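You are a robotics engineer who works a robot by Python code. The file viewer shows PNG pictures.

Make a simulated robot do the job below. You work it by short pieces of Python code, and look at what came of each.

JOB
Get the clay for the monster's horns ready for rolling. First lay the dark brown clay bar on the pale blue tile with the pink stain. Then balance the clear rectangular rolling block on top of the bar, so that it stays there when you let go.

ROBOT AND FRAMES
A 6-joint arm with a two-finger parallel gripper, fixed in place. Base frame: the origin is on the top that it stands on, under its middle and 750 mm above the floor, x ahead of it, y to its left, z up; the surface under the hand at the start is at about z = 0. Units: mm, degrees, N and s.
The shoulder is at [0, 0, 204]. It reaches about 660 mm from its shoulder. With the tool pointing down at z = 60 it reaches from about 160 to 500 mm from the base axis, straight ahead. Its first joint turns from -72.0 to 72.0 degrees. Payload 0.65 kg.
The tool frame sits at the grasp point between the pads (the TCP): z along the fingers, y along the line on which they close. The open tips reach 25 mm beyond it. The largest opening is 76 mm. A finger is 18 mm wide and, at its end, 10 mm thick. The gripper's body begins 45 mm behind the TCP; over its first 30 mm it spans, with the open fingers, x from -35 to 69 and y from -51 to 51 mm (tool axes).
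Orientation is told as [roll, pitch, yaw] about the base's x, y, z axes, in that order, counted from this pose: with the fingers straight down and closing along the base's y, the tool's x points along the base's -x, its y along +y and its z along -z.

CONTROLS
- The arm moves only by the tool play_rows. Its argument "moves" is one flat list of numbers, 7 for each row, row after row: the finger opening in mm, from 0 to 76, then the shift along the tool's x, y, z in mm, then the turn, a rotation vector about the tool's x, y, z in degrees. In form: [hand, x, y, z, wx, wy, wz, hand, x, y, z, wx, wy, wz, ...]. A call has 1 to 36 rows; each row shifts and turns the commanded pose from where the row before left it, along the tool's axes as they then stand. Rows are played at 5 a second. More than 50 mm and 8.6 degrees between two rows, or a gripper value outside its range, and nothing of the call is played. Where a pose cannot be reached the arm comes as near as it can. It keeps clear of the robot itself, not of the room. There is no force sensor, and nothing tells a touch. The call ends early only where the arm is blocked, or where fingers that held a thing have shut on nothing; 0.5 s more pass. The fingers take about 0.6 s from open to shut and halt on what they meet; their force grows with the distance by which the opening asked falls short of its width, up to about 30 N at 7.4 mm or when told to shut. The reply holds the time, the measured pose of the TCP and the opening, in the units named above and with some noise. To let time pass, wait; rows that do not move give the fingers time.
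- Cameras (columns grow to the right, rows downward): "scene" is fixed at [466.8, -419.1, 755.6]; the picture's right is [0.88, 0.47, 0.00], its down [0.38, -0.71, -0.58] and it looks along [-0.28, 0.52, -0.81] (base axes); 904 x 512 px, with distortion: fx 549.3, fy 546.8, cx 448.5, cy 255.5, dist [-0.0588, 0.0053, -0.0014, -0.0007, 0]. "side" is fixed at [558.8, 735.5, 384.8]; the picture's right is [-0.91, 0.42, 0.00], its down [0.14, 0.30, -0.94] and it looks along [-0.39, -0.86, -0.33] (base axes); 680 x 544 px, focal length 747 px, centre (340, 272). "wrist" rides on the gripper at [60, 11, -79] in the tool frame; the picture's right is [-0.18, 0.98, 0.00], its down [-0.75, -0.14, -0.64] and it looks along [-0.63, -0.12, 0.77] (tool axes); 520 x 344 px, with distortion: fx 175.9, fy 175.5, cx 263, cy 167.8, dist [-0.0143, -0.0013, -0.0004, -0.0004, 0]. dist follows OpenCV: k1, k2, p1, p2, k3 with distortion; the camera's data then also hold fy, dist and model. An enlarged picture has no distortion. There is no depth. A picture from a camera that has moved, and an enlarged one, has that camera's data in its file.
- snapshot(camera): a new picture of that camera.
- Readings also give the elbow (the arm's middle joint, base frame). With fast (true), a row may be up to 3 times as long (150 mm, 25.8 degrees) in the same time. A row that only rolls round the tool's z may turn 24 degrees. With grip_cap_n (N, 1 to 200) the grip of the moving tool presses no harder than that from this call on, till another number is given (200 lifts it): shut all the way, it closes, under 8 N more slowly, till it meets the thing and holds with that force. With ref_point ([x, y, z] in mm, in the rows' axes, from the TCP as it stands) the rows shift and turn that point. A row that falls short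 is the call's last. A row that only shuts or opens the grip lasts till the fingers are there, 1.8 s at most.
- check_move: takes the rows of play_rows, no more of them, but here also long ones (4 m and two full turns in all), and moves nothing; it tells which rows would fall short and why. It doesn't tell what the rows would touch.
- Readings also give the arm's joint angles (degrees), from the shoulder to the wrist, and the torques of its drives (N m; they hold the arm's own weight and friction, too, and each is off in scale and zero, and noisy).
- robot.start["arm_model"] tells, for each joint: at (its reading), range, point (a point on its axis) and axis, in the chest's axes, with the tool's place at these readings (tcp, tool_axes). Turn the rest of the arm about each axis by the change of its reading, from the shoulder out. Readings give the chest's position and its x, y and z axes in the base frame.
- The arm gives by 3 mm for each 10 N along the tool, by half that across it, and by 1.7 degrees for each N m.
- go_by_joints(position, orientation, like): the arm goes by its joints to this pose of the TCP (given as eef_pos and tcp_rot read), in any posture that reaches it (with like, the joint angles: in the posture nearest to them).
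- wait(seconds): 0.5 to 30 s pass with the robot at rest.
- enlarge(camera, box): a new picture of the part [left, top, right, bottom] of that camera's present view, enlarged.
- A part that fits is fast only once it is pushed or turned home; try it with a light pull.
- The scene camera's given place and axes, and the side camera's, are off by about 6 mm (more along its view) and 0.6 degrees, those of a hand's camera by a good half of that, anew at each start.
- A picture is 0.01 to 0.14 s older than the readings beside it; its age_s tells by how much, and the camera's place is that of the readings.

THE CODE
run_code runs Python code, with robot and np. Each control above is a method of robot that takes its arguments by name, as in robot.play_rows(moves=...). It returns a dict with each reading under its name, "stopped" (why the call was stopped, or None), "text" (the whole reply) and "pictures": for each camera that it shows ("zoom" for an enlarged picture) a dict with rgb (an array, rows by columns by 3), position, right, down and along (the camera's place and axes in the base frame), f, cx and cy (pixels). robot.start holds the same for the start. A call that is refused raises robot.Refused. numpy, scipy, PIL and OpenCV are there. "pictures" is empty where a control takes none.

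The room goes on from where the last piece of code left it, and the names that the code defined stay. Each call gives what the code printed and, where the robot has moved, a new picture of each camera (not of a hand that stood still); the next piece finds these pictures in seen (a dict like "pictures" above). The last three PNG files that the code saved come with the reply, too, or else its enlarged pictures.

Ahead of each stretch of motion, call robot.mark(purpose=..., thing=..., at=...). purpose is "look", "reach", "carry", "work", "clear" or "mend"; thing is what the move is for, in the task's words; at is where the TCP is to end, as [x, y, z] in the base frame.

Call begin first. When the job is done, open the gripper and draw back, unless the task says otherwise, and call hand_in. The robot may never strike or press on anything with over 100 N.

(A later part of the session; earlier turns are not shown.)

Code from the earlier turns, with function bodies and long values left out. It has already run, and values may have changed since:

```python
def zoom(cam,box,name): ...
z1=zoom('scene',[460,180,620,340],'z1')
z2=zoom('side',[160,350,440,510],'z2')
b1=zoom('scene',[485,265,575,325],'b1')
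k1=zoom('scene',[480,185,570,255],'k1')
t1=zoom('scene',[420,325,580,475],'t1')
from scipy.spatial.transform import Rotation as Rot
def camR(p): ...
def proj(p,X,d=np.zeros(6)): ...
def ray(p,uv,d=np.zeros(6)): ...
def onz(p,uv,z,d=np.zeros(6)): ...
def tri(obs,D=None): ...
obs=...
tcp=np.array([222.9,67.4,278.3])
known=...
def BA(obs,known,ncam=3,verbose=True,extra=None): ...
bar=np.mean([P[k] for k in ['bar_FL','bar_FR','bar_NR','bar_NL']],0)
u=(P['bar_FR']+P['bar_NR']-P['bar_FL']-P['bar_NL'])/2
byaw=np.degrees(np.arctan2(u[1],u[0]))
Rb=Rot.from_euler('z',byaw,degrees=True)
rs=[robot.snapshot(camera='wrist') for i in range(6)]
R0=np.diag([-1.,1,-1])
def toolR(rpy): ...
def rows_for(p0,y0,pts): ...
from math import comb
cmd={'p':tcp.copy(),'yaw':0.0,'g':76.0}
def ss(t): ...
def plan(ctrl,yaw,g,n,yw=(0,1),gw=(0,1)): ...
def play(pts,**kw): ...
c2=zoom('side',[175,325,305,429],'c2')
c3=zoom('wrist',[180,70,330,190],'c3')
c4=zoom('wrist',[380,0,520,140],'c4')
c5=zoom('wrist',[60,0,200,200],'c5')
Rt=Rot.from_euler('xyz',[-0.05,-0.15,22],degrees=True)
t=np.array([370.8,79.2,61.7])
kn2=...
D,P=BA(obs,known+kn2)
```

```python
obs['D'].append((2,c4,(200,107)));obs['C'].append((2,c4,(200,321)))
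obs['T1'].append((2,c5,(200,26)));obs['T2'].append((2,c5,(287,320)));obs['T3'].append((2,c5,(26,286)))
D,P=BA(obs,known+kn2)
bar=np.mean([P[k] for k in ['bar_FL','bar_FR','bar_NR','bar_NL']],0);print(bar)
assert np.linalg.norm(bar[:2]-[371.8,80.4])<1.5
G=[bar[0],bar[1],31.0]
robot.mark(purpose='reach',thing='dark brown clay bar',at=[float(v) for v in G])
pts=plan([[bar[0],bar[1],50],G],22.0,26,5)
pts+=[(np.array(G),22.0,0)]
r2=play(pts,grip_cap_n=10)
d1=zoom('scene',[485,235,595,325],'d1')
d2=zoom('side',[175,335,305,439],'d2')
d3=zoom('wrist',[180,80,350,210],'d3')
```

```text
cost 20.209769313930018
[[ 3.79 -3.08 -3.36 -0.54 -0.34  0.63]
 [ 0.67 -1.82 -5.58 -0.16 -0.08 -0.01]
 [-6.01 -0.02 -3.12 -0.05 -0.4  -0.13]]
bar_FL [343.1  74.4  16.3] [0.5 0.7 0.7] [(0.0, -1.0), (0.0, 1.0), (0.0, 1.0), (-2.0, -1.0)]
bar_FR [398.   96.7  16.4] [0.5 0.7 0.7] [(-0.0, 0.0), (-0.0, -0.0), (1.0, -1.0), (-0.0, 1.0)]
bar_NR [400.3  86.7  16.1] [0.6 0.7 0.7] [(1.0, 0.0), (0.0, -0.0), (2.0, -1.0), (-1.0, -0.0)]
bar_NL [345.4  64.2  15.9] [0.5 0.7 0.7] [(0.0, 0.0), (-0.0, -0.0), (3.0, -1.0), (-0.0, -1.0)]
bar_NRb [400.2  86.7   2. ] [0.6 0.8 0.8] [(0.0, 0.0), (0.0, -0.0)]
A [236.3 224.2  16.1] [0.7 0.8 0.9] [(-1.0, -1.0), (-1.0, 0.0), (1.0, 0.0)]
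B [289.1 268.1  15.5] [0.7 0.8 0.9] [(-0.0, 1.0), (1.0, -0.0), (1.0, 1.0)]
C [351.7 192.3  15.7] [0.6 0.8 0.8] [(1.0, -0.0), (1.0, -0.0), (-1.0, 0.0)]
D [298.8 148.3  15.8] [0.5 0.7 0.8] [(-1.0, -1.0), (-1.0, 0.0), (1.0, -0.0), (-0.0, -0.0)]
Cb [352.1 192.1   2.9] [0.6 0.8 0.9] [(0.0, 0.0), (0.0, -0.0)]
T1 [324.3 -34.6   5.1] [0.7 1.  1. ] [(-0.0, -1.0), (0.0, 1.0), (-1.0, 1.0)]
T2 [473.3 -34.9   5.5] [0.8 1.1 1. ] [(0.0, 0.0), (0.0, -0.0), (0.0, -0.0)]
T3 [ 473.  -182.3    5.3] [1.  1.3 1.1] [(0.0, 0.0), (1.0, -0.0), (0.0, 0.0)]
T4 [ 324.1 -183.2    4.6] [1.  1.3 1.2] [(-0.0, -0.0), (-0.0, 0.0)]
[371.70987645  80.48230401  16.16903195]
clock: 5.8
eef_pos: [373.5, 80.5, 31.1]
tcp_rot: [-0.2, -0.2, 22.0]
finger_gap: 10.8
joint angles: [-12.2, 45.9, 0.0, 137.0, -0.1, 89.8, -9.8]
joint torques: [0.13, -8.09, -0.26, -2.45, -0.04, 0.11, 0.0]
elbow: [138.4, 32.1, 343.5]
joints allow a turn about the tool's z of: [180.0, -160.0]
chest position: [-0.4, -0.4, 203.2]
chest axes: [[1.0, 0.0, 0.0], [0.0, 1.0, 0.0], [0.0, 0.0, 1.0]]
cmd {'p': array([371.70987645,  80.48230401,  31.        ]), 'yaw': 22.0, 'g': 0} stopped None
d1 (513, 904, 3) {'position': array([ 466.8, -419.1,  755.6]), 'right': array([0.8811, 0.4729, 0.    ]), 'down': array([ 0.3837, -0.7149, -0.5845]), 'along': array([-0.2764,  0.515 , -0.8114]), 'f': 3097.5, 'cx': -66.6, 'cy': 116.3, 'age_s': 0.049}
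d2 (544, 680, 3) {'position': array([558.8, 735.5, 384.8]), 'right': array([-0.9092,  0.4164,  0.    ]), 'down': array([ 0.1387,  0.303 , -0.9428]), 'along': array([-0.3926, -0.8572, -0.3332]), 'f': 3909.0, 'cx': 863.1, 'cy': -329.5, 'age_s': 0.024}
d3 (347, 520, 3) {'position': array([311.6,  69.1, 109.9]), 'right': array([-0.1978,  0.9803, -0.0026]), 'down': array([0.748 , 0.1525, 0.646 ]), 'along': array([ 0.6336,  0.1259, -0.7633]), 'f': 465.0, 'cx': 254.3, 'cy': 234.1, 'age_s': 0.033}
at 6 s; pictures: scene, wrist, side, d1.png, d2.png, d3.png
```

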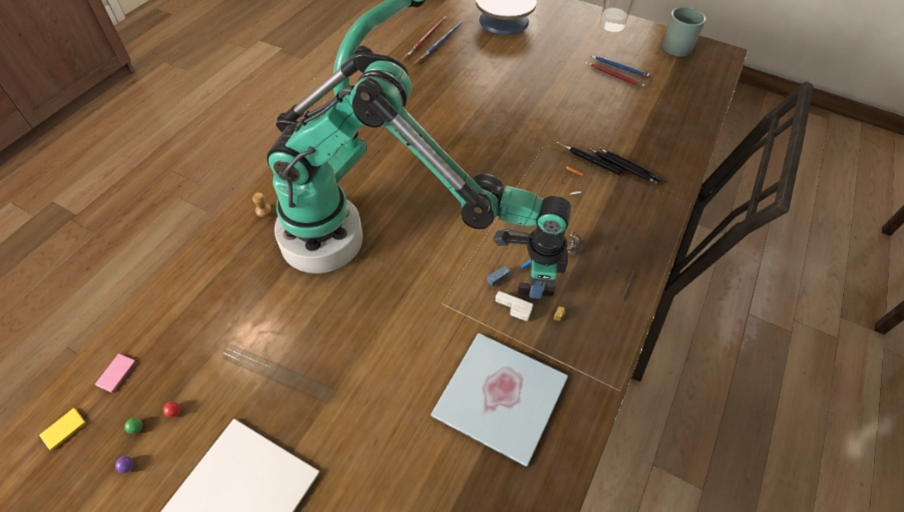

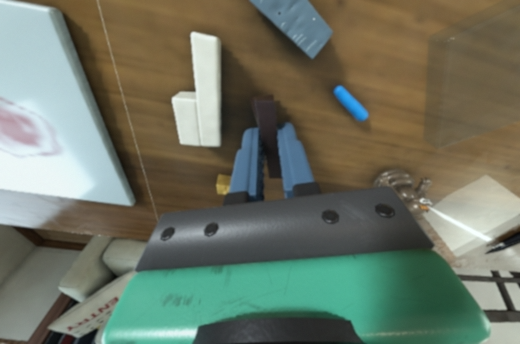

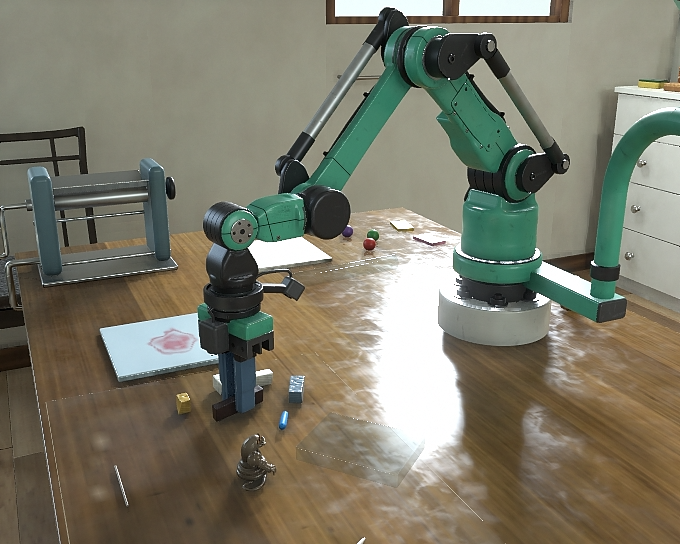

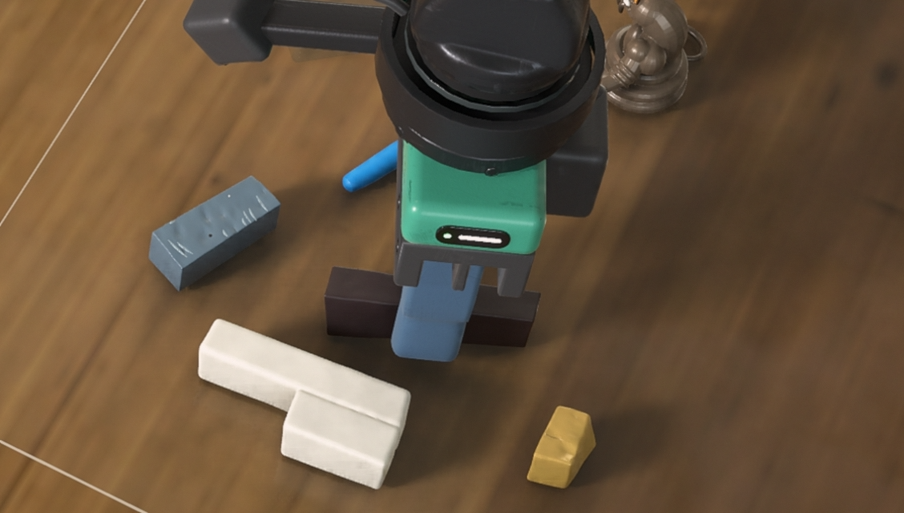

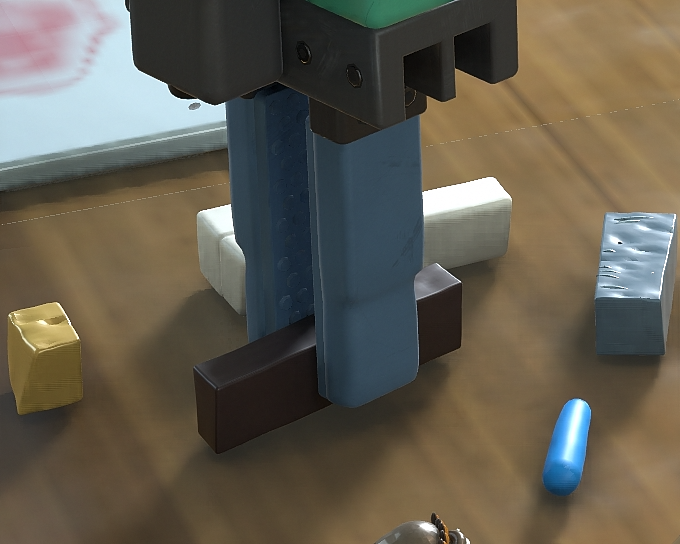

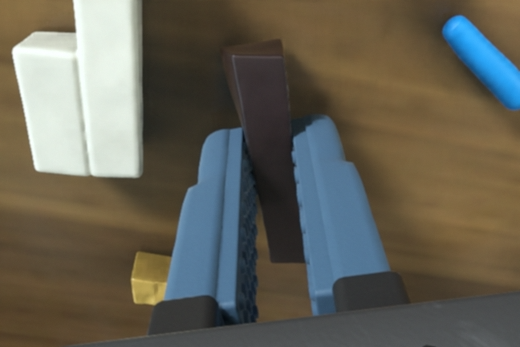

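```python
PL=np.array([398.0,-108.5,34.6]);PY=-20.0
robot.mark(purpose='carry',thing='dark brown clay bar',at=[float(v) for v in PL])
p0=cmd['p'].copy()
pts=plan([[p0[0],p0[1],85],[p0[0],p0[1],100],[PL[0],PL[1],100],[PL[0],PL[1],85],PL+[0,0,5]],PY,0,14,yw=(0.2,0.85))
pts=pts[:-1]+[(PL+[0,0,3.5],PY,0),(PL+[0,0,1.2],PY,0),(PL,PY,0)]
r3=play(pts)
e1=zoom('scene',[450,340,560,430],'e1')
e2=zoom('side',[115,285,235,381],'e2')
e3=zoom('wrist',[180,80,350,210],'e3')
```

```text
clock: 9.2
eef_pos: [398.8, -108.4, 35.2]
tcp_rot: [0.0, 0.2, -20.0]
finger_gap: 10.7
joint angles: [15.3, 52.0, 0.0, 128.7, 0.0, 90.2, 4.7]
joint torques: [0.0, -8.21, -0.29, -2.41, -0.03, 0.12, 0.02]
elbow: [152.0, -41.0, 327.3]
joints allow a turn about the tool's z of: [160.0, -170.0]
chest position: [-0.4, -0.4, 203.2]
chest axes: [[1.0, 0.0, 0.0], [0.0, 1.0, 0.0], [0.0, 0.0, 1.0]]
cmd {'p': array([ 398. , -108.5,   34.6]), 'yaw': -20.0, 'g': 0} stopped None
e1 (513, 904, 3) {'position': array([ 466.8, -419.1,  755.6]), 'right': array([0.8811, 0.4729, 0.    ]), 'down': array([ 0.3837, -0.7149, -0.5845]), 'along': array([-0.2764,  0.515 , -0.8114]), 'f': 3059.8, 'cx': 133.8, 'cy': -473.7, 'age_s': 0.035}
e2 (544, 680, 3) {'position': array([558.8, 735.5, 384.8]), 'right': array([-0.9092,  0.4164,  0.    ]), 'down': array([ 0.1387,  0.303 , -0.9428]), 'along': array([-0.3926, -0.8572, -0.3332]), 'f': 4234.8, 'cx': 1275.0, 'cy': -73.7, 'age_s': 0.044}
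e3 (347, 520, 3) {'position': array([346.3, -77.1, 114.5]), 'right': array([ 0.5091,  0.8607, -0.0006]), 'down': array([ 0.6608, -0.3904,  0.641 ]), 'along': array([ 0.5514, -0.3268, -0.7676]), 'f': 465.0, 'cx': 254.3, 'cy': 234.1, 'age_s': 0.02}
at 9 s; pictures: scene, wrist, side, e1.png, e2.png, e3.png
```

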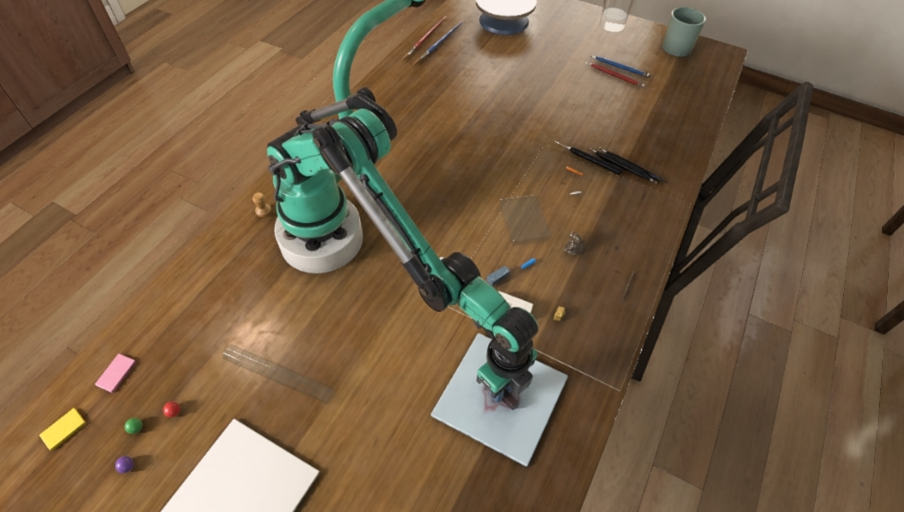

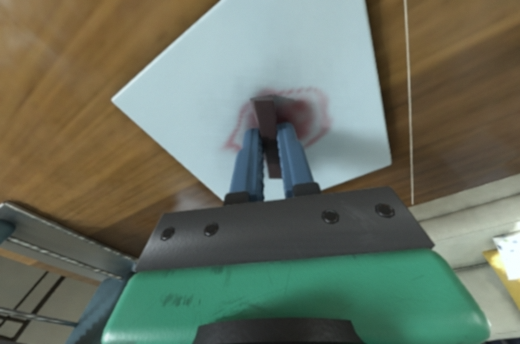

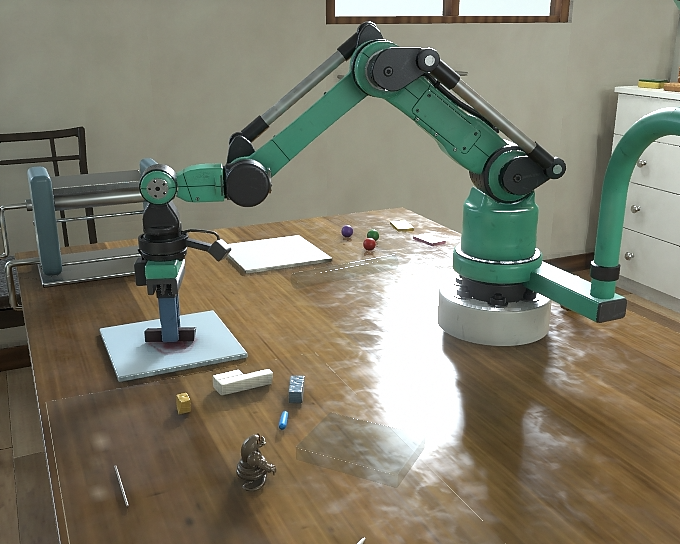

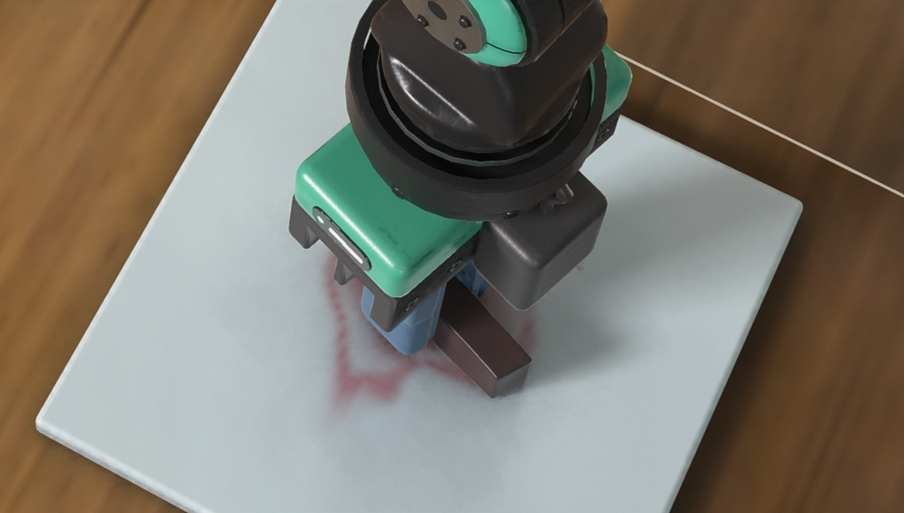

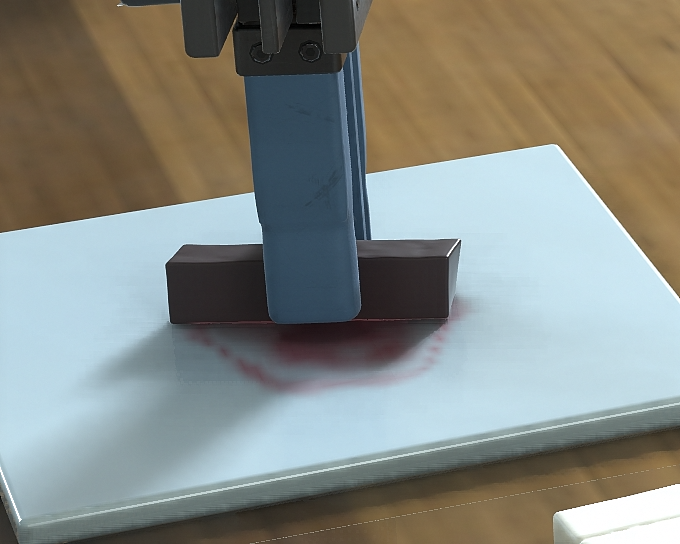

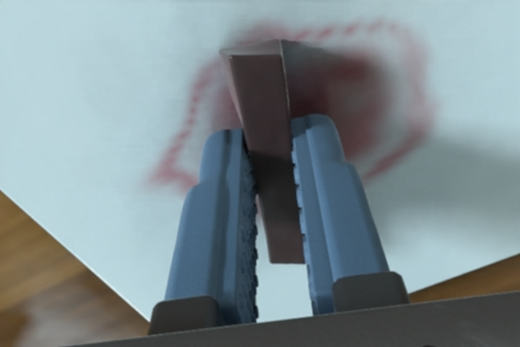

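```python
e4=zoom('side',[135,310,205,366],'e4')
print(tri([(0,e1,(531,361)),(1,e2,(165,263))],D),tri([(0,e1,(499,377)),(1,e2,(183,244))],D),tri([(0,e1,(523,389)),(1,e2,(170,324))],D))
print(tri([(0,e1,(804,204)),(1,e2,(20,524))],D))
```

```text
e4 (544, 680, 3) {'position': array([558.8, 735.5, 384.8]), 'right': array([-0.9092,  0.4164,  0.    ]), 'down': array([ 0.1387,  0.303 , -0.9428]), 'along': array([-0.3926, -0.8572, -0.3332]), 'f': 7259.6, 'cx': 1991.4, 'cy': -369.1, 'age_s': 0.044}
[ 428.48687764 -114.96029907   20.48078532] [ 423.16327549 -122.72764465   20.84578251] [ 428.64191537 -116.5165967     5.49422371]
[473.14719418 -34.8306466    5.44061577]
at 9 s; pictures: e4.png
```

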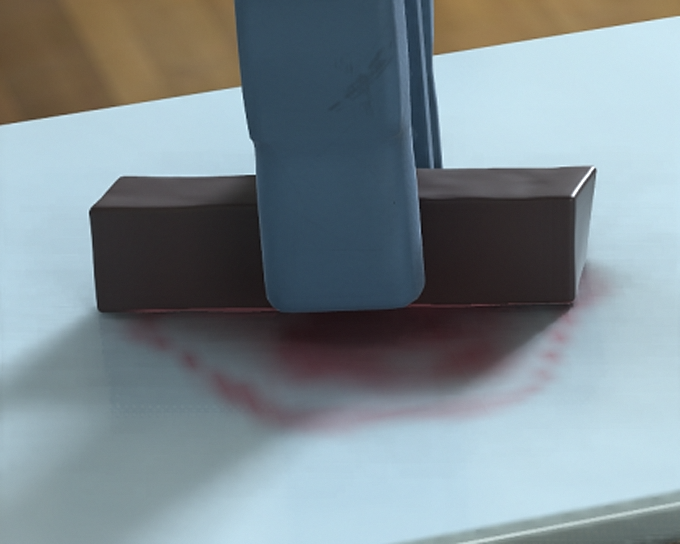

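```python
blk=np.mean([P[k] for k in 'ABCD'],0);u=(P['D']+P['C']-P['A']-P['B'])/2;kyaw=float(np.degrees(np.arctan2(u[1],u[0])));print(blk,kyaw,np.linalg.norm(u),np.linalg.norm(P['A']-P['B']))
robot.mark(purpose='clear',thing='dark brown clay bar',at=[398.0,-108.5,62])
play([(PL,PY,26),(PL+[0,0,9],PY,32),(PL+[0,0,27.4],PY,40)])
robot.mark(purpose='reach',thing='clear rectangular rolling block',at=[float(blk[0]),float(blk[1]),30.5])
r4=play(plan([[PL[0],PL[1],115],[blk[0],blk[1],125],[blk[0],blk[1],54]],kyaw,76,14,yw=(0.05,0.85),gw=(0,3/14)))
f1=zoom('scene',[465,160,585,260],'f1')
f2=zoom('side',[280,380,440,508],'f2')
f3=zoom('wrist',[150,20,380,200],'f3')
```

```text
[293.99473943 208.23173185  15.79262662] -50.488660255473064 98.3434158016254 68.68998318475305
clock: 10.7
eef_pos: [399.0, -108.4, 62.3]
tcp_rot: [0.0, 0.2, -20.0]
finger_gap: 39.5
joint angles: [15.2, 47.5, 0.0, 123.6, 0.0, 90.2, 4.8]
joint torques: [-0.15, -8.91, -0.11, -2.79, -0.03, 0.12, 0.04]
elbow: [140.8, -41.1, 338.4]
joints allow a turn about the tool's z of: [160.0, -170.0]
chest position: [-0.4, -0.4, 203.2]
chest axes: [[1.0, 0.0, 0.0], [0.0, 1.0, 0.0], [0.0, 0.0, 1.0]]
cmd {'p': array([ 398. , -108.5,   62. ]), 'yaw': -20.0, 'g': 40} stopped None
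clock: 13.9
eef_pos: [294.0, 208.6, 53.8]
tcp_rot: [-0.1, -0.2, -50.4]
finger_gap: 76.4
joint angles: [-35.3, 37.3, 0.0, 135.6, -0.1, 90.0, 85.7]
joint torques: [0.42, -6.82, -0.22, -2.35, 0.02, 0.08, -0.04]
elbow: [100.7, 67.4, 362.5]
joints allow a turn about the tool's z of: [80.0, -250.0]
chest position: [-0.4, -0.4, 203.2]
chest axes: [[1.0, 0.0, 0.0], [0.0, 1.0, 0.0], [0.0, 0.0, 1.0]]
cmd {'p': array([293.99473943, 208.23173185,  54.        ]), 'yaw': -50.488660255473064, 'g': 76.0} stopped None
f1 (513, 904, 3) {'position': array([ 466.8, -419.1,  755.6]), 'right': array([0.8811, 0.4729, 0.    ]), 'down': array([ 0.3837, -0.7149, -0.5845]), 'along': array([-0.2764,  0.515 , -0.8114]), 'f': 2791.2, 'cx': 61.2, 'cy': 489.6, 'age_s': 0.043}
f2 (544, 680, 3) {'position': array([558.8, 735.5, 384.8]), 'right': array([-0.9092,  0.4164,  0.    ]), 'down': array([ 0.1387,  0.303 , -0.9428]), 'along': array([-0.3926, -0.8572, -0.3332]), 'f': 3176.1, 'cx': 255.0, 'cy': -459.0, 'age_s': 0.052}
f3 (347, 520, 3) {'position': array([264.7, 261.5, 133.5]), 'right': array([ 0.8752,  0.4836, -0.0004]), 'down': array([ 0.3709, -0.6706,  0.6425]), 'along': array([ 0.3104, -0.5626, -0.7663]), 'f': 332.5, 'cx': 255.7, 'cy': 285.0, 'age_s': 0.028}
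at 14 s; pictures: scene, wrist, side, f1.png, f2.png, f3.png
```

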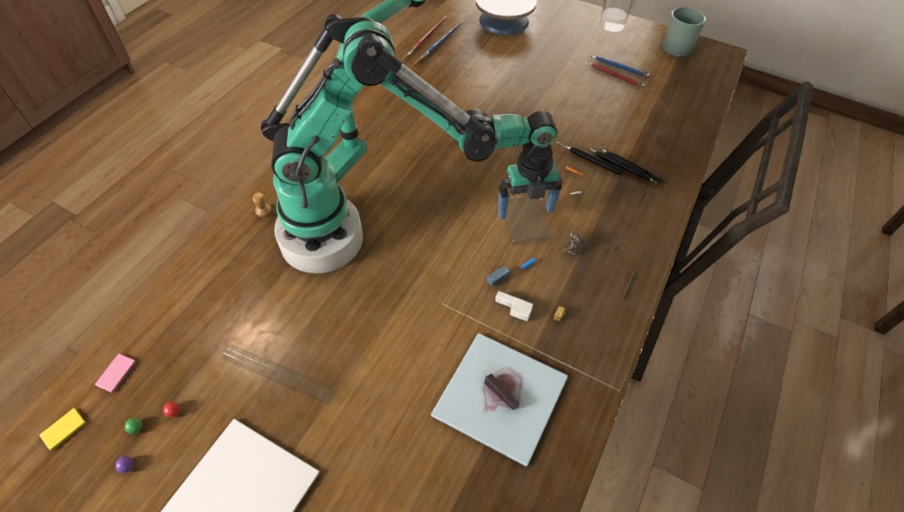

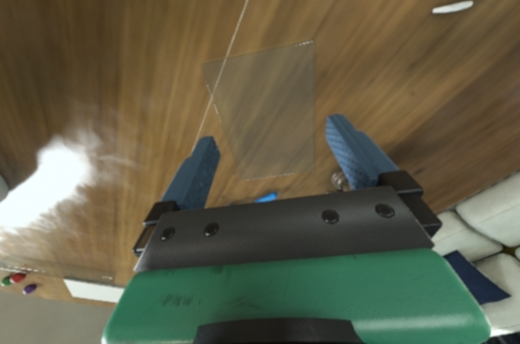

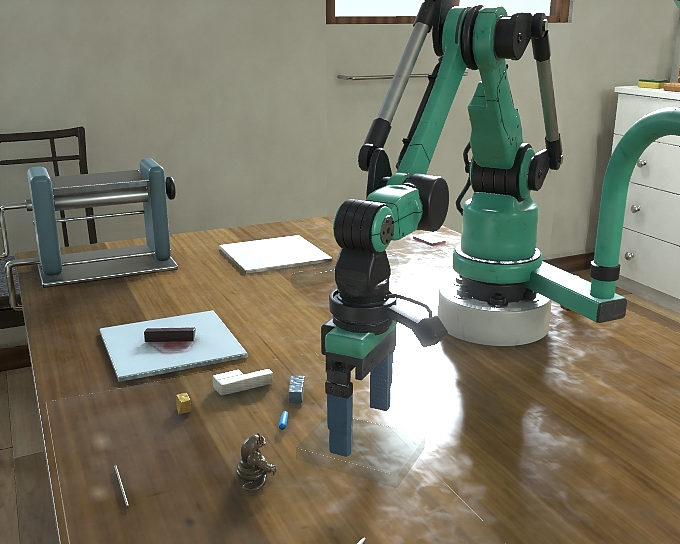

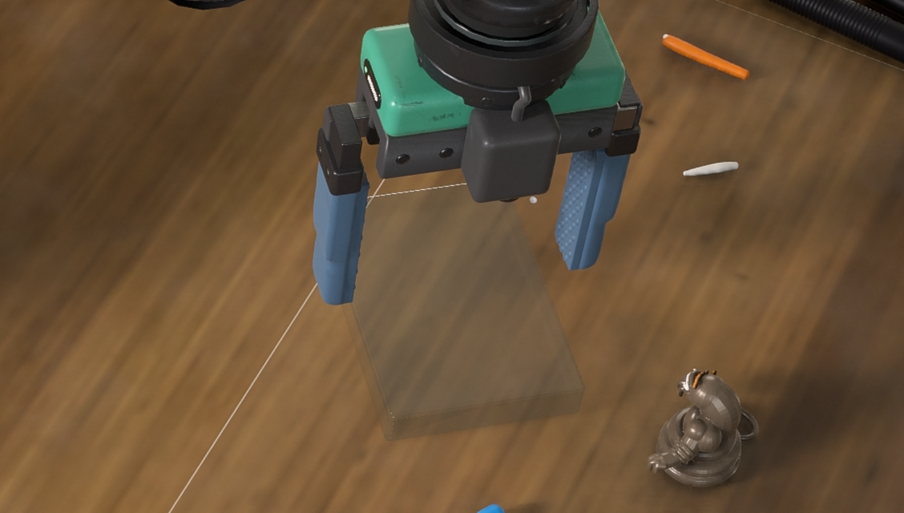

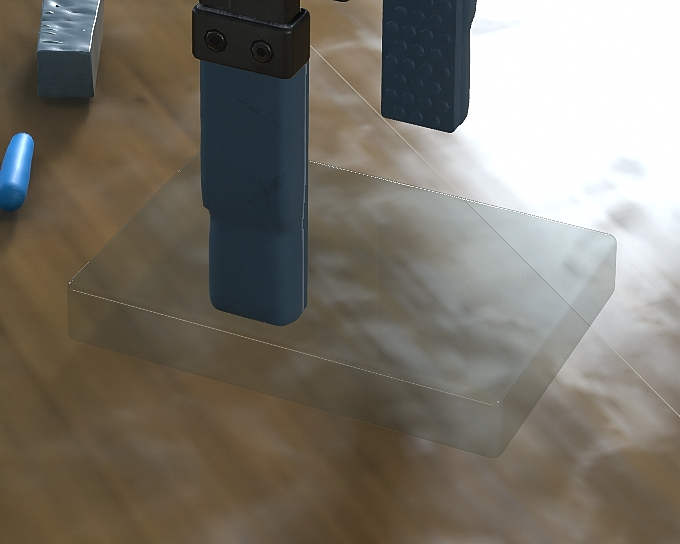

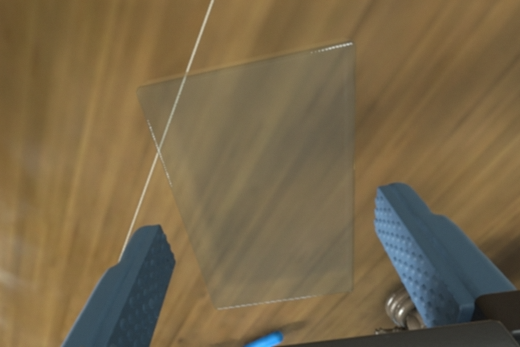

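```python
Rt=Rot.from_euler('xyz',[-0.05,-0.15,-50.45],degrees=True);t=np.array([294.0,208.5,53.9])
kn3=[(1,f2,(381,117),t+Rt.apply([9,-38,-25])),(1,f2,(453,134),t+Rt.apply([-9,-38,-25])),(2,f3,(161,224),t+Rt.apply([-9,-38,-25])),(2,f3,(379,185),t+Rt.apply([-9,38,-25])),(0,f1,(353,303),t+Rt.apply([9,-38,-25])),(0,f1,(569,271),t+Rt.apply([9,38,-25]))]
for c,p,uv,X in kn3: print(uv,proj(p,X,D[c]).round(0))
for k,uv in dict(A=(136,88),B=(355,42),C=(352,292),D=(219,310)).items():
    print(k,uv,proj(f3,P[k],D[2]).round(0)); obs[k].append((2,f3,uv))
D,P=BA(obs,known+kn2+kn3)
for k in 'ABCD': print(k,Rt.inv().apply(P[k]-t).round(1))
h1=zoom('scene',[465,360,540,420],'h1')
h2=zoom('side',[125,300,215,372],'h2')
```

```text
(381, 117) [380. 119.]
(453, 134) [454. 137.]
(161, 224) [163. 225.]
(379, 185) [377. 188.]
(353, 303) [354. 303.]
(569, 271) [567. 273.]
A (136, 88) [136.  93.]
B (355, 42) [357.  43.]
C (352, 292) [355. 291.]
D (219, 310) [216. 311.]
cost 24.3422375332171
[[ 4.37 -3.43 -3.21 -0.51 -0.31  0.68]
 [ 1.23 -1.95 -6.25 -0.14 -0.05 -0.04]
 [-5.84  0.17 -2.93 -0.08 -0.42 -0.08]]
bar_FL [343.2  74.6  16.2] [0.4 0.5 0.6] [(1.0, -1.0), (0.0, 1.0), (0.0, 1.0), (-2.0, -1.0)]
bar_FR [398.2  96.9  16.3] [0.4 0.5 0.6] [(-0.0, 0.0), (-0.0, -0.0), (1.0, -1.0), (-0.0, 0.0)]
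bar_NR [400.4  86.9  16. ] [0.4 0.5 0.6] [(1.0, 0.0), (0.0, -0.0), (1.0, -0.0), (-1.0, -1.0)]
bar_NL [345.6  64.4  15.7] [0.4 0.5 0.6] [(0.0, 0.0), (-1.0, -0.0), (3.0, -0.0), (-0.0, -1.0)]
bar_NRb [400.3  86.9   1.9] [0.4 0.6 0.7] [(0.0, 0.0), (0.0, -0.0)]
A [236.2 224.6  15.8] [0.5 0.5 0.7] [(-1.0, -1.0), (-0.0, 1.0), (1.0, -0.0), (-0.0, 2.0)]
B [289.  268.1  15.2] [0.4 0.5 0.7] [(-1.0, 1.0), (1.0, -0.0), (0.0, 1.0), (1.0, -0.0)]
C [351.6 192.3  15.6] [0.4 0.5 0.6] [(0.0, 0.0), (1.0, -1.0), (-2.0, -0.0), (2.0, -1.0)]
D [299.  148.6  15.6] [0.4 0.5 0.6] [(-0.0, -1.0), (-1.0, 1.0), (1.0, 0.0), (-0.0, -0.0), (-3.0, 0.0)]
Cb [352.1 192.3   2.7] [0.5 0.6 0.7] [(0.0, 0.0), (0.0, -0.0)]
T1 [324.5 -34.4   4.9] [0.6 0.9 0.9] [(-0.0, -1.0), (-0.0, 1.0), (-1.0, 0.0)]
T2 [473.5 -34.6   5.5] [0.7 0.9 0.9] [(0.0, 0.0), (0.0, -0.0), (0.0, -0.0)]
T3 [ 473.3 -182.1    5.4] [0.9 1.1 1. ] [(0.0, 0.0), (0.0, -0.0), (0.0, 0.0)]
T4 [ 324.4 -183.     4.5] [0.9 1.2 1.2] [(-0.0, -0.0), (-0.0, 0.0)]
A [-49.3 -34.3 -38. ]
B [-49.3  34.1 -38.6]
C [ 49.1  34.2 -38.4]
D [ 49.3 -34.3 -38.5]
h1 (513, 904, 3) {'position': array([ 466.8, -419.1,  755.6]), 'right': array([0.8811, 0.4729, 0.    ]), 'down': array([ 0.3837, -0.7149, -0.5845]), 'along': array([-0.2764,  0.515 , -0.8114]), 'f': 4591.9, 'cx': -2.7, 'cy': -880.6, 'age_s': 0.043}
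h2 (544, 680, 3) {'position': array([558.8, 735.5, 384.8]), 'right': array([-0.9092,  0.4164,  0.    ]), 'down': array([ 0.1387,  0.303 , -0.9428]), 'along': array([-0.3926, -0.8572, -0.3332]), 'f': 5646.4, 'cx': 1624.4, 'cy': -211.6, 'age_s': 0.052}
at 14 s; pictures: h1.png, h2.png
```

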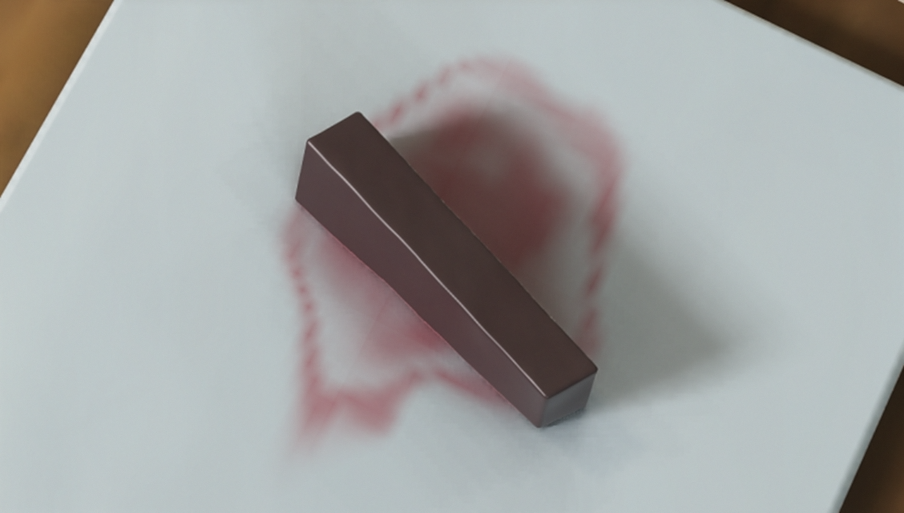

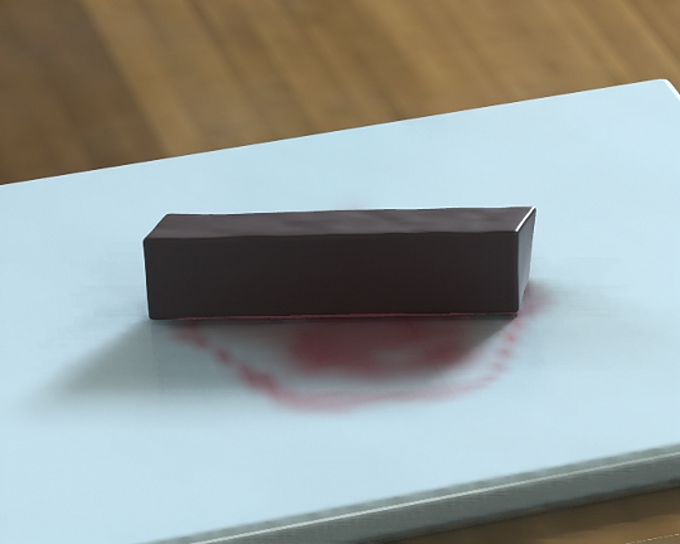

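```python
Q={'FL':tri([(0,h1,(359,111)),(1,h2,(516,232))],D),'NL':tri([(0,h1,(307,140)),(1,h2,(537,207))],D),'FR':tri([(0,h1,(598,370)),(1,h2,(143,239))],D),'NR':tri([(0,h1,(547,399)),(1,h2,(166,214))],D)}
for k in Q: print(k,Q[k].round(1))
barc=np.mean(list(Q.values()),0);u=Q['FR']+Q['NR']-Q['FL']-Q['NL'];print(barc,np.degrees(np.arctan2(u[1],u[0])))
print('bottom',tri([(0,h1,(585,410)),(1,h2,(149,320))],D), onz(h1,(295,199),5.8,D[0]),onz(h1,(538,429),5.8,D[0]),onz(h2,(519,312),5.8,D[1]))
GK=np.array([blk[0],blk[1],30.5])
robot.mark(purpose='reach',thing='clear rectangular rolling block',at=[float(v) for v in GK])
r5=play(plan([GK],kyaw,76,5)+[(GK,kyaw,0)],grip_cap_n=15)
i1=zoom('scene',[465,160,585,260],'i1')
i2=zoom('side',[280,380,440,508],'i2')
i3=zoom('wrist',[150,20,380,220],'i3')
```

```text
FL [374.1 -91.7  20.5]
NL [ 368.4 -100.7   20.3]
FR [ 429.2 -114.    20.5]
NR [ 423.8 -122.7   20.5]
[ 398.89551825 -107.25901363   20.4519612 ] -21.865699796962872
bottom [ 429.29486822 -115.43320312    5.6772117 ] [ 369.56738035 -105.33992512    5.8       ] [ 423.77818139 -122.3403402     5.8       ] [374.17245431 -93.23006999   5.8       ]
clock: 16.3
eef_pos: [296.1, 208.6, 31.8]
tcp_rot: [0.0, -0.2, -50.4]
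finger_gap: 69.5
joint angles: [-35.2, 42.4, 0.0, 140.9, -0.1, 89.9, 85.6]
joint torques: [0.02, -7.47, -0.26, -2.43, -0.03, 0.13, 0.02]
elbow: [111.4, 77.1, 352.1]
joints allow a turn about the tool's z of: [80.0, -250.0]
chest position: [-0.4, -0.4, 203.2]
chest axes: [[1.0, 0.0, 0.0], [0.0, 1.0, 0.0], [0.0, 0.0, 1.0]]
cmd {'p': array([293.99473943, 208.23173185,  30.5       ]), 'yaw': -50.488660255473064, 'g': 0} stopped None
i1 (513, 904, 3) {'position': array([ 466.8, -419.1,  755.6]), 'right': array([0.8811, 0.4729, 0.    ]), 'down': array([ 0.3837, -0.7149, -0.5845]), 'along': array([-0.2764,  0.515 , -0.8114]), 'f': 2791.2, 'cx': 61.2, 'cy': 489.6, 'age_s': 0.055}
i2 (544, 680, 3) {'position': array([558.8, 735.5, 384.8]), 'right': array([-0.9092,  0.4164,  0.    ]), 'down': array([ 0.1387,  0.303 , -0.9428]), 'along': array([-0.3926, -0.8572, -0.3332]), 'f': 3176.1, 'cx': 255.0, 'cy': -459.0, 'age_s': 0.03}
i3 (347, 520, 3) {'position': array([265.9, 261.7, 110.3]), 'right': array([0.8755, 0.4832, 0.0009]), 'down': array([ 0.3689, -0.6697,  0.6445]), 'along': array([ 0.312 , -0.5639, -0.7646]), 'f': 299.4, 'cx': 256.1, 'cy': 256.7, 'age_s': 0.039}
at 16 s; pictures: scene, wrist, side, i1.png, i2.png, i3.png
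```

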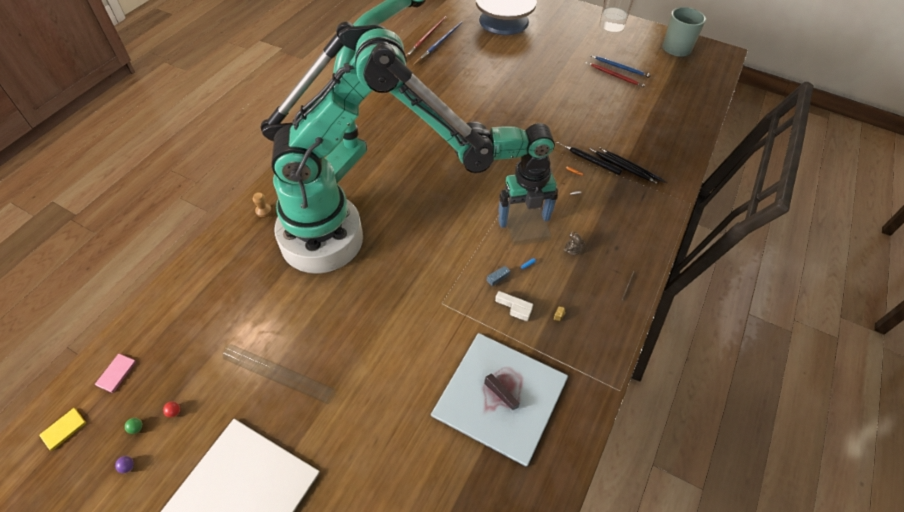

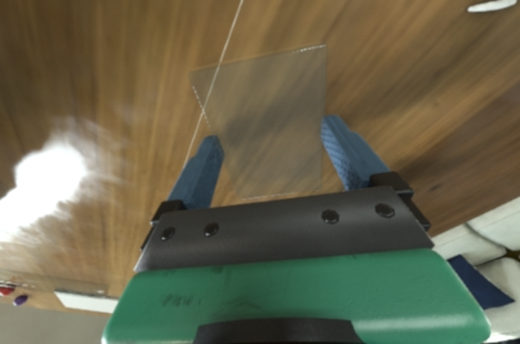

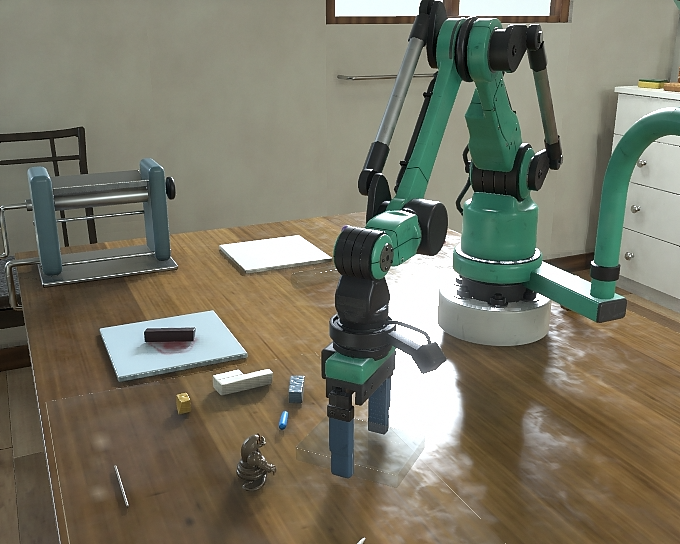

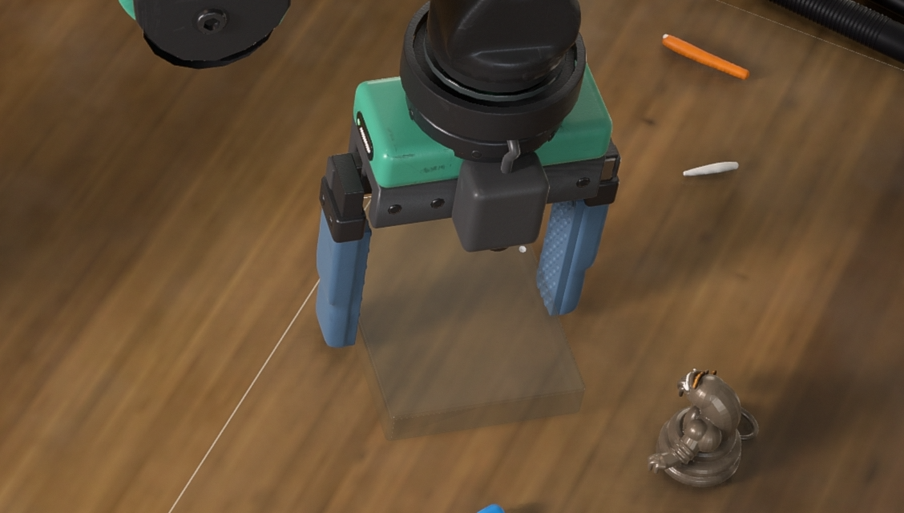

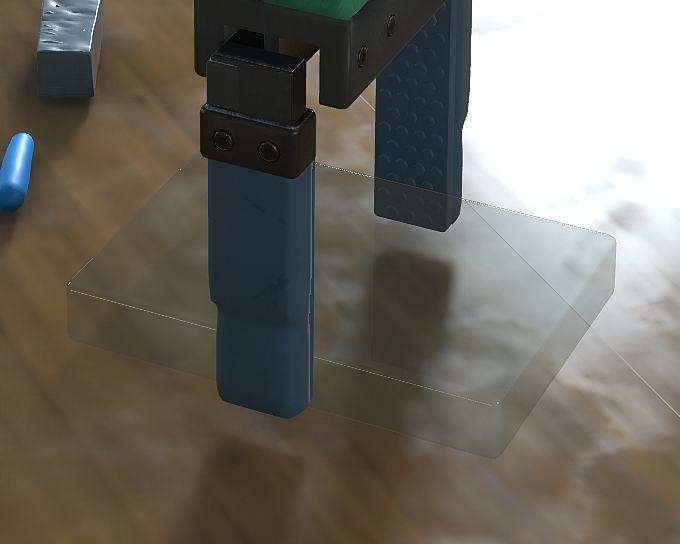

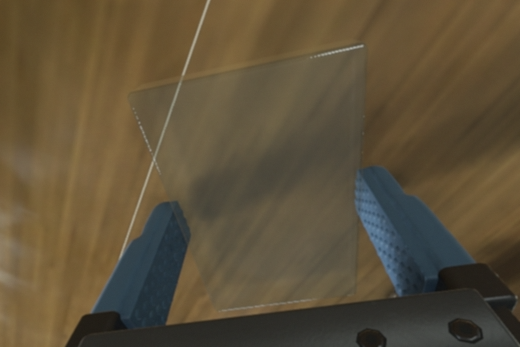

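```python
PK=np.array([398.2,-108.3,49.5])
robot.mark(purpose='carry',thing='clear rectangular rolling block',at=[float(v) for v in PK])
p0=cmd['p'].copy()
r6=play(plan([[p0[0],p0[1],105],[p0[0],p0[1],125],[PK[0],PK[1],120],[PK[0],PK[1],100],PK+[0,0,6]],PY,0,18,yw=(0.25,0.85)))
j1=zoom('scene',[450,335,560,435],'j1')
j2=zoom('side',[105,275,235,379],'j2')
j3=zoom('wrist',[150,20,380,220],'j3')
```

```text
clock: 20.4
eef_pos: [400.6, -108.0, 55.4]
tcp_rot: [0.1, 0.1, -20.2]
finger_gap: 69.5
joint angles: [15.3, 48.8, 0.0, 124.9, 0.1, 90.1, 4.9]
joint torques: [0.2, -9.21, -0.21, -2.93, -0.01, 0.13, 0.01]
elbow: [144.4, -36.0, 333.6]
joints allow a turn about the tool's z of: [160.0, -170.0]
chest position: [-0.4, -0.4, 203.2]
chest axes: [[1.0, 0.0, 0.0], [0.0, 1.0, 0.0], [0.0, 0.0, 1.0]]
cmd {'p': array([ 398.2, -108.3,   55.5]), 'yaw': -20.0, 'g': 0.0} stopped None
j1 (513, 904, 3) {'position': array([ 466.8, -419.1,  755.6]), 'right': array([0.8811, 0.4729, 0.    ]), 'down': array([ 0.3837, -0.7149, -0.5845]), 'along': array([-0.2764,  0.515 , -0.8114]), 'f': 2755.9, 'cx': 165.5, 'cy': -401.6, 'age_s': 0.03}
j2 (544, 680, 3) {'position': array([558.8, 735.5, 384.8]), 'right': array([-0.9092,  0.4164,  0.    ]), 'down': array([ 0.1387,  0.303 , -0.9428]), 'along': array([-0.3926, -0.8572, -0.3332]), 'f': 3909.0, 'cx': 1229.2, 'cy': -15.7, 'age_s': 0.039}
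j3 (347, 520, 3) {'position': array([347.9, -77.9, 135.3]), 'right': array([0.5113, 0.8594, 0.0018]), 'down': array([ 0.6587, -0.3932,  0.6415]), 'along': array([ 0.5521, -0.3268, -0.7671]), 'f': 299.4, 'cx': 256.1, 'cy': 256.7, 'age_s': 0.048}
at 20 s; pictures: scene, wrist, side, j1.png, j2.png, j3.png
```

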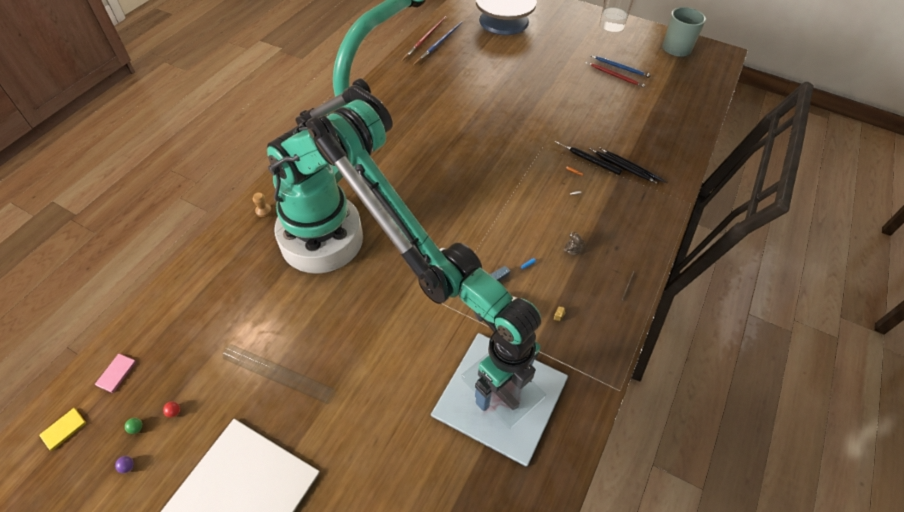

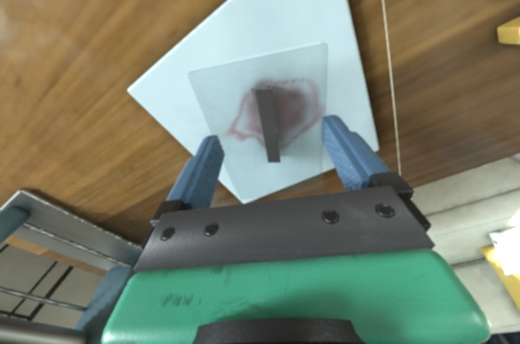

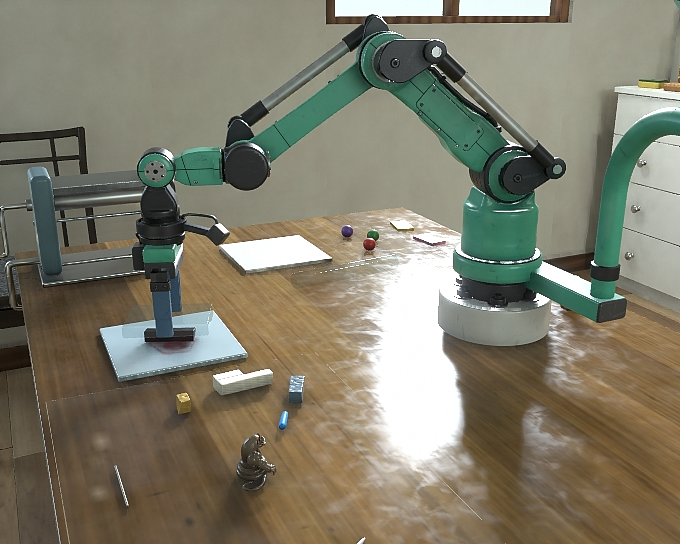

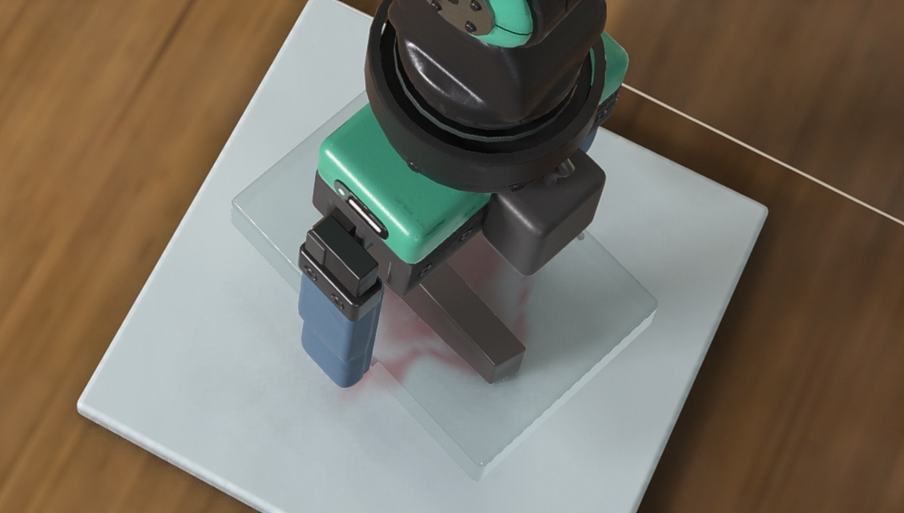

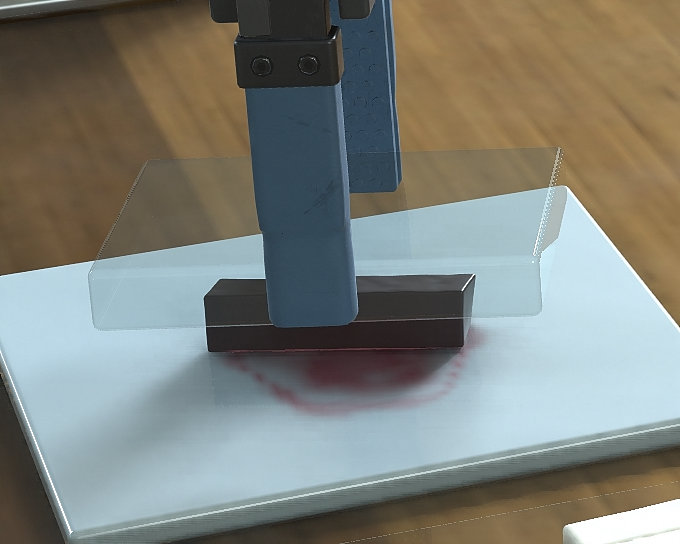

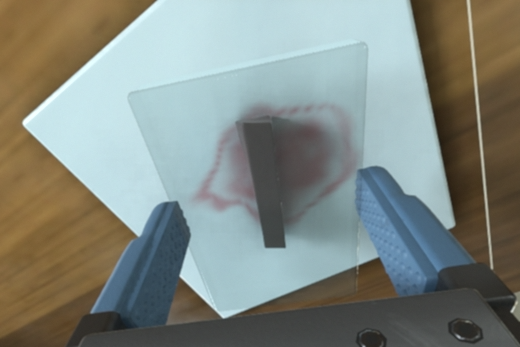

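```python
K={'A':tri([(0,j1,(231,202)),(1,j2,(563,147)),(2,j3,(127,93))],D),
'B':tri([(1,j2,(539,259)),(2,j3,(367,43))],D),
'C':tri([(0,j1,(659,303)),(1,j2,(87,273))],D),
'D':tri([(0,j1,(482,467)),(1,j2,(147,159))],D),
'A2':tri([(0,j1,(231,202)),(1,j2,(563,147))],D),
'Cb':tri([(0,j1,(650,326)),(1,j2,(93,331))],D)}
Rp=Rot.from_euler('z',PY,degrees=True)
for k in K: print(k,K[k].round(1),Rp.inv().apply(K[k]-barc).round(1))
print('centre rel. bar top',Rp.inv().apply((K['A2']+K['C'])/2-barc),Rp.inv().apply(np.mean([K[k] for k in 'ABCD'],0)-barc))
wb=[onz(j3,uv,20.5,D[2]) for uv in [(242,123),(271,122),(286,247),(264,248)]]
wk=[onz(j3,uv,39.5,D[2]) for uv in [(127,93),(367,43),(356,297),(218,312)]]
print(np.round([Rp.inv().apply(w-barc) for w in wb],1));print(np.round([Rp.inv().apply(w-barc) for w in wk],1))
print(Rp.inv().apply(np.mean(wk,0)-np.mean(wb,0)))
```

```text
A [ 340.7 -123.1   39.9] [-49.3 -34.8  19.5]
B [364.4 -59.3  39.8] [-48.9  33.3  19.3]
C [457.1 -92.5  40. ] [49.6 33.7 19.5]
D [ 433.  -156.9   39.7] [ 49.1 -35.   19.3]
A2 [ 340.4 -122.8   39.7] [-49.7 -34.6  19.3]
Cb [457.1 -93.4  25.5] [49.9 32.9  5. ]
centre rel. bar top [-0.01929136 -0.44989133 19.40703021] [ 0.13898866 -0.68826031 19.39170226]
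[[-29.1  -5.5   0. ]
 [-27.4   5.1   0. ]
 [ 32.1   3.5   0. ]
 [ 30.7  -7.3   0. ]]
[[-48.6 -35.1  19. ]
 [-47.9  33.4  19. ]
 [ 53.9  33.3  19. ]
 [ 51.9 -34.9  19. ]]
[ 0.75619728  0.20474755 19.        ]
at 20 s; pictures: none, as the robot has not moved
```

```python
robot.mark(purpose='carry',thing='clear rectangular rolling block',at=[float(v) for v in PK])
r7=play(plan([PK],PY,0,4))
l1=zoom('scene',[450,335,560,435],'l1')
l2=zoom('side',[105,275,235,379],'l2')
l3=zoom('wrist',[150,20,380,220],'l3')
```

```text
clock: 21.4
eef_pos: [400.3, -108.3, 50.7]
tcp_rot: [0.1, 0.1, -20.2]
finger_gap: 69.5
joint angles: [15.3, 49.6, 0.0, 125.9, 0.1, 90.1, 4.9]
joint torques: [0.19, -9.38, -0.16, -3.0, -0.02, 0.11, 0.01]
elbow: [146.2, -37.5, 333.4]
joints allow a turn about the tool's z of: [160.0, -170.0]
chest position: [-0.4, -0.4, 203.2]
chest axes: [[1.0, 0.0, 0.0], [0.0, 1.0, 0.0], [0.0, 0.0, 1.0]]
cmd {'p': array([ 398.2, -108.3,   49.5]), 'yaw': -20.0, 'g': 0.0} stopped None
l1 (513, 904, 3) {'position': array([ 466.8, -419.1,  755.6]), 'right': array([0.8811, 0.4729, 0.    ]), 'down': array([ 0.3837, -0.7149, -0.5845]), 'along': array([-0.2764,  0.515 , -0.8114]), 'f': 2755.9, 'cx': 165.5, 'cy': -401.6, 'age_s': 0.044}
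l2 (544, 680, 3) {'position': array([558.8, 735.5, 384.8]), 'right': array([-0.9092,  0.4164,  0.    ]), 'down': array([ 0.1387,  0.303 , -0.9428]), 'along': array([-0.3926, -0.8572, -0.3332]), 'f': 3909.0, 'cx': 1229.2, 'cy': -15.7, 'age_s': 0.053}
l3 (347, 520, 3) {'position': array([348.6, -77.7, 130.2]), 'right': array([0.5116, 0.8592, 0.0011]), 'down': array([ 0.6595, -0.3934,  0.6405]), 'along': array([ 0.5508, -0.3269, -0.7679]), 'f': 299.4, 'cx': 256.1, 'cy': 256.7, 'age_s': 0.029}
at 21 s; pictures: scene, wrist, side, l1.png, l2.png, l3.png
```

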